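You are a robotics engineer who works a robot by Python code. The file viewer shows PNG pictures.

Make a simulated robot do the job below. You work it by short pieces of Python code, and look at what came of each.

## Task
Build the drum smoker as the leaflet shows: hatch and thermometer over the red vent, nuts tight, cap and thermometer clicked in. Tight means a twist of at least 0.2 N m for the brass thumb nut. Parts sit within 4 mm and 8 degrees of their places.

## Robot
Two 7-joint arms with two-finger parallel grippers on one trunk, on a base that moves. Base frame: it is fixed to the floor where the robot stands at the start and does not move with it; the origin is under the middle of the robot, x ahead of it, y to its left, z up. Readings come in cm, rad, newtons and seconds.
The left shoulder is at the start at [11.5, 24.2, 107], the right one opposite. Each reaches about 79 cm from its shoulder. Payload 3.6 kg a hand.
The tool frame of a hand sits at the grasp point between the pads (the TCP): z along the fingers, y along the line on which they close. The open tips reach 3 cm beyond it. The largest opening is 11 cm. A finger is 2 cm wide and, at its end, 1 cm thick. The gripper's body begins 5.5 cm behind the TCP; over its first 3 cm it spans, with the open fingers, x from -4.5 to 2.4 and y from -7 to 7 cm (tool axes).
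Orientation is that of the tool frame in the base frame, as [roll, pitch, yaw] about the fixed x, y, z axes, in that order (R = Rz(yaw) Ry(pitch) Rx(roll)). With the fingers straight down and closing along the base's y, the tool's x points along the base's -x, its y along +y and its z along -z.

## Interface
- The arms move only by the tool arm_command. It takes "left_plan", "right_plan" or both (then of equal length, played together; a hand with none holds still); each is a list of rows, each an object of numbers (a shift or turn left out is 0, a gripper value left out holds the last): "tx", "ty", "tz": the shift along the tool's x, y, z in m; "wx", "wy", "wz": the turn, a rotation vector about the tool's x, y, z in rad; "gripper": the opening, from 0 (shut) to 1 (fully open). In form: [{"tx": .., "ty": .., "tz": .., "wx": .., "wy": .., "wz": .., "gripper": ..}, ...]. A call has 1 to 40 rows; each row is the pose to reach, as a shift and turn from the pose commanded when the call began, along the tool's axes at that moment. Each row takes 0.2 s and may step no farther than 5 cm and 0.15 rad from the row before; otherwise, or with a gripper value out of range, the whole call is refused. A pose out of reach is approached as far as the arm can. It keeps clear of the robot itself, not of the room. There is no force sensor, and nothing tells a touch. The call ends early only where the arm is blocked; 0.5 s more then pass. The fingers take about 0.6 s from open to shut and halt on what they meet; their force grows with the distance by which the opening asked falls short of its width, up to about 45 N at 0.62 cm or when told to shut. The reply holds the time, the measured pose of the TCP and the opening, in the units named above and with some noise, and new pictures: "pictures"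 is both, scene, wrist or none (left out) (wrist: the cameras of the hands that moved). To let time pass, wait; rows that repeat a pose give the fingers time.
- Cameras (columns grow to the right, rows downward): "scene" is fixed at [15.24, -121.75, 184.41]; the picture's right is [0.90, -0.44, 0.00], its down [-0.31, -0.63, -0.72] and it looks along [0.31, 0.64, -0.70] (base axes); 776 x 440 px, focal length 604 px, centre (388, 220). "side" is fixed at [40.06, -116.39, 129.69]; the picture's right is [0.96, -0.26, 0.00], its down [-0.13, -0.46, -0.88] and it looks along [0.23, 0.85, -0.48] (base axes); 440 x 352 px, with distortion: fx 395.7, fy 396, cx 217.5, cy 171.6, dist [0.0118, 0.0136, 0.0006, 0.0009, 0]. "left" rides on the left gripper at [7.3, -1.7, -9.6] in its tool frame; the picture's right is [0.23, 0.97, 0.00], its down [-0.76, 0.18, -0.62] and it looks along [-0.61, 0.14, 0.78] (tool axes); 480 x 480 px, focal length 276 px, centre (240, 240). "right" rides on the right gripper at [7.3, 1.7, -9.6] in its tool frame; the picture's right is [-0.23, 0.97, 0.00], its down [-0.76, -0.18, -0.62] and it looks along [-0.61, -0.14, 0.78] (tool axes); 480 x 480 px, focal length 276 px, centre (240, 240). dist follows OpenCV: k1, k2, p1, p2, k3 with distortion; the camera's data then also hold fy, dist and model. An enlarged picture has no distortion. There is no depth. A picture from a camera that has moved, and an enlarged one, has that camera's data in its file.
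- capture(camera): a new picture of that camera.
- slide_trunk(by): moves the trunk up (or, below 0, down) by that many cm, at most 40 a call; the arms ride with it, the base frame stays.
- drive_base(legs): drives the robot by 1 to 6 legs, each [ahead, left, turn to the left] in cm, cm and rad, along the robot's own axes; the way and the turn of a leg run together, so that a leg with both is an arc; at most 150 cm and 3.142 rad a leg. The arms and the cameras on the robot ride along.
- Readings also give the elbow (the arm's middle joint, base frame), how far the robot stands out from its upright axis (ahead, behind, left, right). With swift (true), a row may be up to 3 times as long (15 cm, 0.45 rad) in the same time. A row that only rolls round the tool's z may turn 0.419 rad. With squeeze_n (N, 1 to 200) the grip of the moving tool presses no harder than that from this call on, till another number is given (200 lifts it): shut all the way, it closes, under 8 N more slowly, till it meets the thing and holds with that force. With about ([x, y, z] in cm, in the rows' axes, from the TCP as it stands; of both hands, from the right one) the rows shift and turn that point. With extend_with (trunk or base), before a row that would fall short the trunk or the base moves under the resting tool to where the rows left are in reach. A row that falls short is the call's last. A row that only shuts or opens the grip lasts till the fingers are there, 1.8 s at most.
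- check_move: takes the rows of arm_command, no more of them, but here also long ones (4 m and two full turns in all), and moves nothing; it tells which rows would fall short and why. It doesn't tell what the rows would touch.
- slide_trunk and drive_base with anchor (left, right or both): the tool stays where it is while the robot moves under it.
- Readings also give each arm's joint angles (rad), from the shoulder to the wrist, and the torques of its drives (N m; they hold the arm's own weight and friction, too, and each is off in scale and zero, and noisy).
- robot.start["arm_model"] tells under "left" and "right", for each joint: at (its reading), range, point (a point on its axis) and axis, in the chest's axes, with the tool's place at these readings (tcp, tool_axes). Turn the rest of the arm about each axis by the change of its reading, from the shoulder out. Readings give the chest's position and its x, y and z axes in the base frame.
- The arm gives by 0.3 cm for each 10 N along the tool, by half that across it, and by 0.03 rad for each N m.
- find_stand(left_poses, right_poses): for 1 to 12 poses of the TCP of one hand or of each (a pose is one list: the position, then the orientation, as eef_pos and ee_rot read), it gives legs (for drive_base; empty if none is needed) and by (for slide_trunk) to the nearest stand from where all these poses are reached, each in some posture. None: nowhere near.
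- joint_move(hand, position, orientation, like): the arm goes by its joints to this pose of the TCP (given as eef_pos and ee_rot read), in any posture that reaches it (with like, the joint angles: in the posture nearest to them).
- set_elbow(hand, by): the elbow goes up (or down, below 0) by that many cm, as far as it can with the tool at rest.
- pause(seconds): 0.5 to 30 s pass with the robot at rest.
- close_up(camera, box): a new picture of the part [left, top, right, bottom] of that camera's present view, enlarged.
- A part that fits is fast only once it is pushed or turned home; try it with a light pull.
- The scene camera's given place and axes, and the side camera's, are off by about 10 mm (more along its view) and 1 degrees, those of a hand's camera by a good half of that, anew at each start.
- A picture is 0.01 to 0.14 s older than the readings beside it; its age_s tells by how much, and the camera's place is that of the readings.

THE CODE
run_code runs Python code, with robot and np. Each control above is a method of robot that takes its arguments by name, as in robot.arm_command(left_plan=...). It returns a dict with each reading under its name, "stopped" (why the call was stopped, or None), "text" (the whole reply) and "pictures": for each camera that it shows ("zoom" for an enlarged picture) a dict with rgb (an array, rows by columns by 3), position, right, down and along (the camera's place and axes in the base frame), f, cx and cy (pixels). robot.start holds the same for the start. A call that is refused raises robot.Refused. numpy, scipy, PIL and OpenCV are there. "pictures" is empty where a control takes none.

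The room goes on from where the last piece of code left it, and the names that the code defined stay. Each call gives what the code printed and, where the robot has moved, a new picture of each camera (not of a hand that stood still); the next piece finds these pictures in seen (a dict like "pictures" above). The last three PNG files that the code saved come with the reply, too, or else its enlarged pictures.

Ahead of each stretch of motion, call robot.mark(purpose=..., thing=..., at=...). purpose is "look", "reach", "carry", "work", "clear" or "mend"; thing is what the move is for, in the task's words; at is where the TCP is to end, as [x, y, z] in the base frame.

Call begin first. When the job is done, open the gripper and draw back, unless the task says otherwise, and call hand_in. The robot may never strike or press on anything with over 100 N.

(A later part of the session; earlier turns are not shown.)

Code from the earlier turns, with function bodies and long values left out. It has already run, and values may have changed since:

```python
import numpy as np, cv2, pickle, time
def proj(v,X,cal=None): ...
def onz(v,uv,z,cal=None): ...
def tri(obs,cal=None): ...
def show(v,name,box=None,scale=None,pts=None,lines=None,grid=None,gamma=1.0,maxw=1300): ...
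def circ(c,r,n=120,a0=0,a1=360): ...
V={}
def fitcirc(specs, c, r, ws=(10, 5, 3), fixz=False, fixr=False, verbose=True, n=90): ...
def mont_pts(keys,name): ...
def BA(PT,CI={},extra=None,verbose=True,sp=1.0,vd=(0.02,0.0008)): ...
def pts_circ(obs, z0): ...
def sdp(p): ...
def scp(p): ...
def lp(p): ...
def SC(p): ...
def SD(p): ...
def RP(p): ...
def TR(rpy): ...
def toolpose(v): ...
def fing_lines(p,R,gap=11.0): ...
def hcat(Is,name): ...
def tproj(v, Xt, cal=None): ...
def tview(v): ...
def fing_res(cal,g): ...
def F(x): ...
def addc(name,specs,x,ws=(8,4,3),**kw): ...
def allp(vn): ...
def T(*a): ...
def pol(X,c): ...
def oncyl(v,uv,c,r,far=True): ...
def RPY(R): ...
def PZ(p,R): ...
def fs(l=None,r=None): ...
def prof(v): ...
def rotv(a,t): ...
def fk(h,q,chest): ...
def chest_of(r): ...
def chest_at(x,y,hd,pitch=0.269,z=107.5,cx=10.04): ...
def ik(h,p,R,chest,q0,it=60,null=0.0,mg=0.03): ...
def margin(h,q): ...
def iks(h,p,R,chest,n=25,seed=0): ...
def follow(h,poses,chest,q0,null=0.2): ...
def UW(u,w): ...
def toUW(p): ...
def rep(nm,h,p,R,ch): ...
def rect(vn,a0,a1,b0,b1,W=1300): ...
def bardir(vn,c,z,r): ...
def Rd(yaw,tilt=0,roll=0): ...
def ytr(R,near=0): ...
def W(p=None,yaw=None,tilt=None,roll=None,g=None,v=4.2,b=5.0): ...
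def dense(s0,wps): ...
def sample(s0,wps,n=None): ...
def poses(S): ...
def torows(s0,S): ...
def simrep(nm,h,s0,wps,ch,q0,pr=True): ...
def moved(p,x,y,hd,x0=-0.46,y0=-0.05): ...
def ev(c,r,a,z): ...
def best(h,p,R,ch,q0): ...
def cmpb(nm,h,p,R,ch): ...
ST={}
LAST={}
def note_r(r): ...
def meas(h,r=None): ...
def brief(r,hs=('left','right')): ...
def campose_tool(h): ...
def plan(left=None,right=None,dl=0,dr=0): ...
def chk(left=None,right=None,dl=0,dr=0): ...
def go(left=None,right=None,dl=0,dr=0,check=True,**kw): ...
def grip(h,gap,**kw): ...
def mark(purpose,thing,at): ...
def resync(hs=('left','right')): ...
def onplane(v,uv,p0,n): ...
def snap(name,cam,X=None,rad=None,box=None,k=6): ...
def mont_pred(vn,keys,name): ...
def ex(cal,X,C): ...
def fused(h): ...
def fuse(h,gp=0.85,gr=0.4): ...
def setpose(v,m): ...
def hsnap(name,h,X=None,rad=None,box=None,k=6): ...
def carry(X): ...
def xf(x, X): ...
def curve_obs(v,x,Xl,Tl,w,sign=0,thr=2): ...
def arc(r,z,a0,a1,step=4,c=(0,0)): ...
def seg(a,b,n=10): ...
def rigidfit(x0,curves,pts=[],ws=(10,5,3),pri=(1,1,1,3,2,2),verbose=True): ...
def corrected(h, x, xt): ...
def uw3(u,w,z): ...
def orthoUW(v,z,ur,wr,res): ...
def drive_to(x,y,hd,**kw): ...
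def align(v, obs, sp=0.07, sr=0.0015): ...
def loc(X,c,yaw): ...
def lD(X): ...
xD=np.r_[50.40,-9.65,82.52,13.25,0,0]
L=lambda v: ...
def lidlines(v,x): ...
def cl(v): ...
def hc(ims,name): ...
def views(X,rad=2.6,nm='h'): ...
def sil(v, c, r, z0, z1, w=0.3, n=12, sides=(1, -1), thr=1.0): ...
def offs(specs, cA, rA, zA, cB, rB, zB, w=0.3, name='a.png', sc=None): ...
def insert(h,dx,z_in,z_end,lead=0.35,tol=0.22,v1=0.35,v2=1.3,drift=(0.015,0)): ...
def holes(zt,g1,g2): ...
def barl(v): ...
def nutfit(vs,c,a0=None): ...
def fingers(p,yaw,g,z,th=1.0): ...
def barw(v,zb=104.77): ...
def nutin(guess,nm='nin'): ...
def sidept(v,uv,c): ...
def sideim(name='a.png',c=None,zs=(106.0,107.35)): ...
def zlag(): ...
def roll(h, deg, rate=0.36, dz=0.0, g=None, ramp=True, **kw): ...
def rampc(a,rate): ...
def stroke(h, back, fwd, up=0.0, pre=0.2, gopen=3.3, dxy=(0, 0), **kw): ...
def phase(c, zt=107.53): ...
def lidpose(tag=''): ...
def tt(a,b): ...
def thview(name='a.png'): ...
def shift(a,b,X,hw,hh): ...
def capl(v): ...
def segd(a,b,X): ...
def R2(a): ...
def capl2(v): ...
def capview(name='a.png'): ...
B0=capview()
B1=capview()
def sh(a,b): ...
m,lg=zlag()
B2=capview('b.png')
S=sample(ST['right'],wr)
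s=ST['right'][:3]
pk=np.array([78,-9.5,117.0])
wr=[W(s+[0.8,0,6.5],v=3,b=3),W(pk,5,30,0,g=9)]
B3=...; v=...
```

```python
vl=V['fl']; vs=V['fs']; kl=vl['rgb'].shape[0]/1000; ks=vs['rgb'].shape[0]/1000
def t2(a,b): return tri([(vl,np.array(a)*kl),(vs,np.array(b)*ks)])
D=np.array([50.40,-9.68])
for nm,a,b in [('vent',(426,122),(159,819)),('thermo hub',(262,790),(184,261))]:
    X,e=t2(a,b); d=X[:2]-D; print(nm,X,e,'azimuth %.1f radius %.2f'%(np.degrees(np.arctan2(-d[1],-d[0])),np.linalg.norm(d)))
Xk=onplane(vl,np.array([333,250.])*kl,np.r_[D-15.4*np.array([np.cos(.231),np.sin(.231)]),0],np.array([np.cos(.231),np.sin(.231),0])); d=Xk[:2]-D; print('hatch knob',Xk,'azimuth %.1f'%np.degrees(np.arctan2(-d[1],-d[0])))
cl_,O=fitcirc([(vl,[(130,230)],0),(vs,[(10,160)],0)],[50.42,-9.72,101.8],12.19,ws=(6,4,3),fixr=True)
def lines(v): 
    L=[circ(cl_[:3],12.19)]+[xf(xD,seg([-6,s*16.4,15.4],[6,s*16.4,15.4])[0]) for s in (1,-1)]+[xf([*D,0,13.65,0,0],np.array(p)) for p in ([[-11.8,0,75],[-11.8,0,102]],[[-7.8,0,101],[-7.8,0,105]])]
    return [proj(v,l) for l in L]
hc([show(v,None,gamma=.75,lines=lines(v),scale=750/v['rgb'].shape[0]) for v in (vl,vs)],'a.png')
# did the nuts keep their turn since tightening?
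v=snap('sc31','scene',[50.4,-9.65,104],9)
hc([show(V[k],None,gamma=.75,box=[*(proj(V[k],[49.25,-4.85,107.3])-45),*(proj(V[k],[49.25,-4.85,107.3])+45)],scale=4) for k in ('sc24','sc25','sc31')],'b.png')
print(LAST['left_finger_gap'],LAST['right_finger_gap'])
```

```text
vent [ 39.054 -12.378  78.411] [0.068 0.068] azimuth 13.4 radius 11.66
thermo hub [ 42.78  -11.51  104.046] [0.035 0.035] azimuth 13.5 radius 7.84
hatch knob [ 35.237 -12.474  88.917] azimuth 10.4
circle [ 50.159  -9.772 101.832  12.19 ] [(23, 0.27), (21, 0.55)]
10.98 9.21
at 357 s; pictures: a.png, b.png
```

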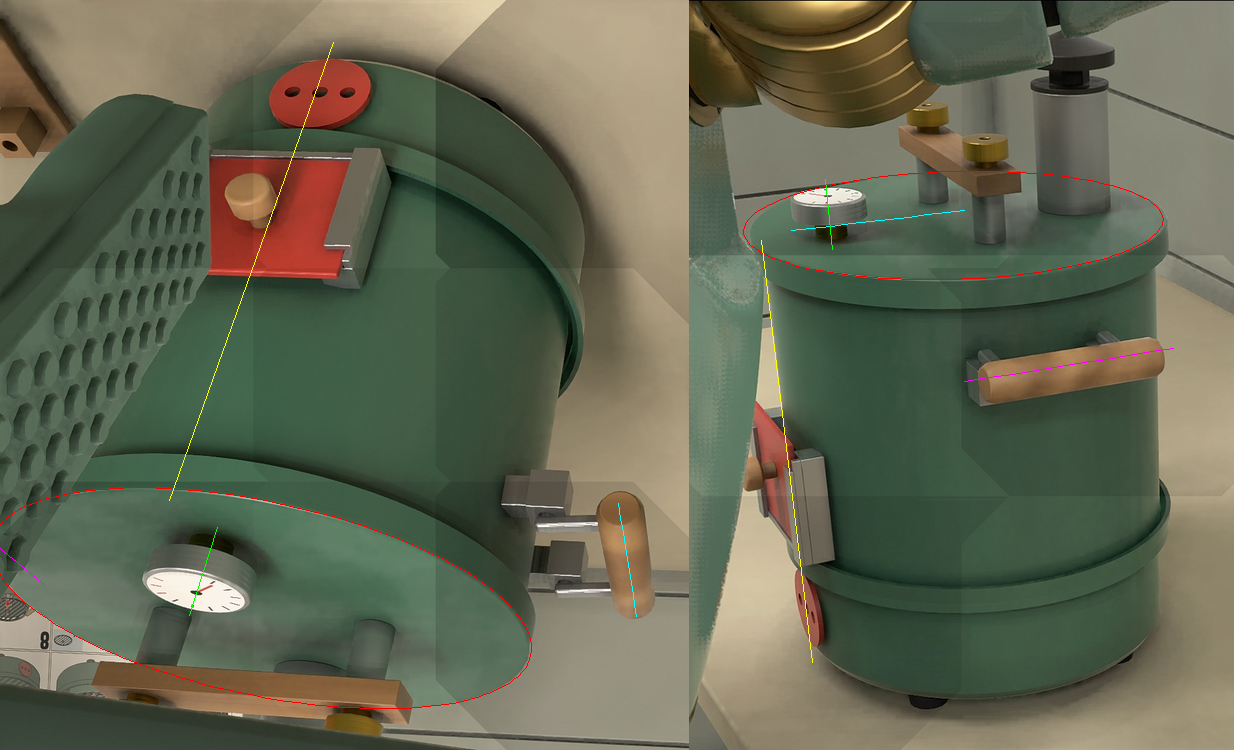

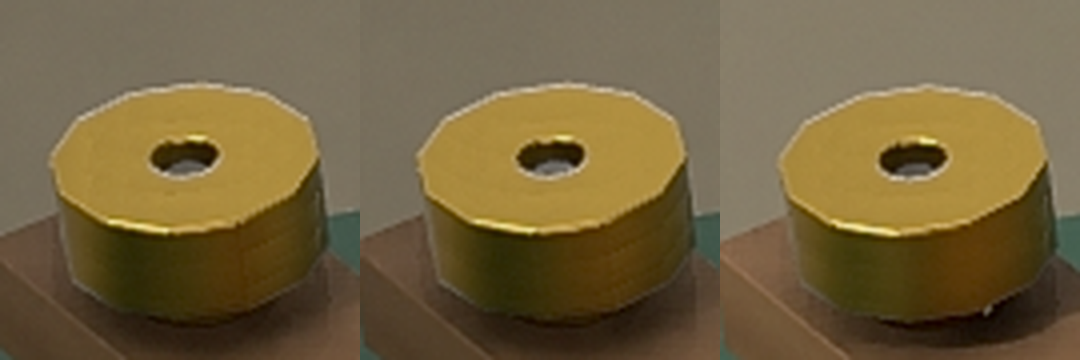

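Request:
hand_in()

```text
Handed in.
```

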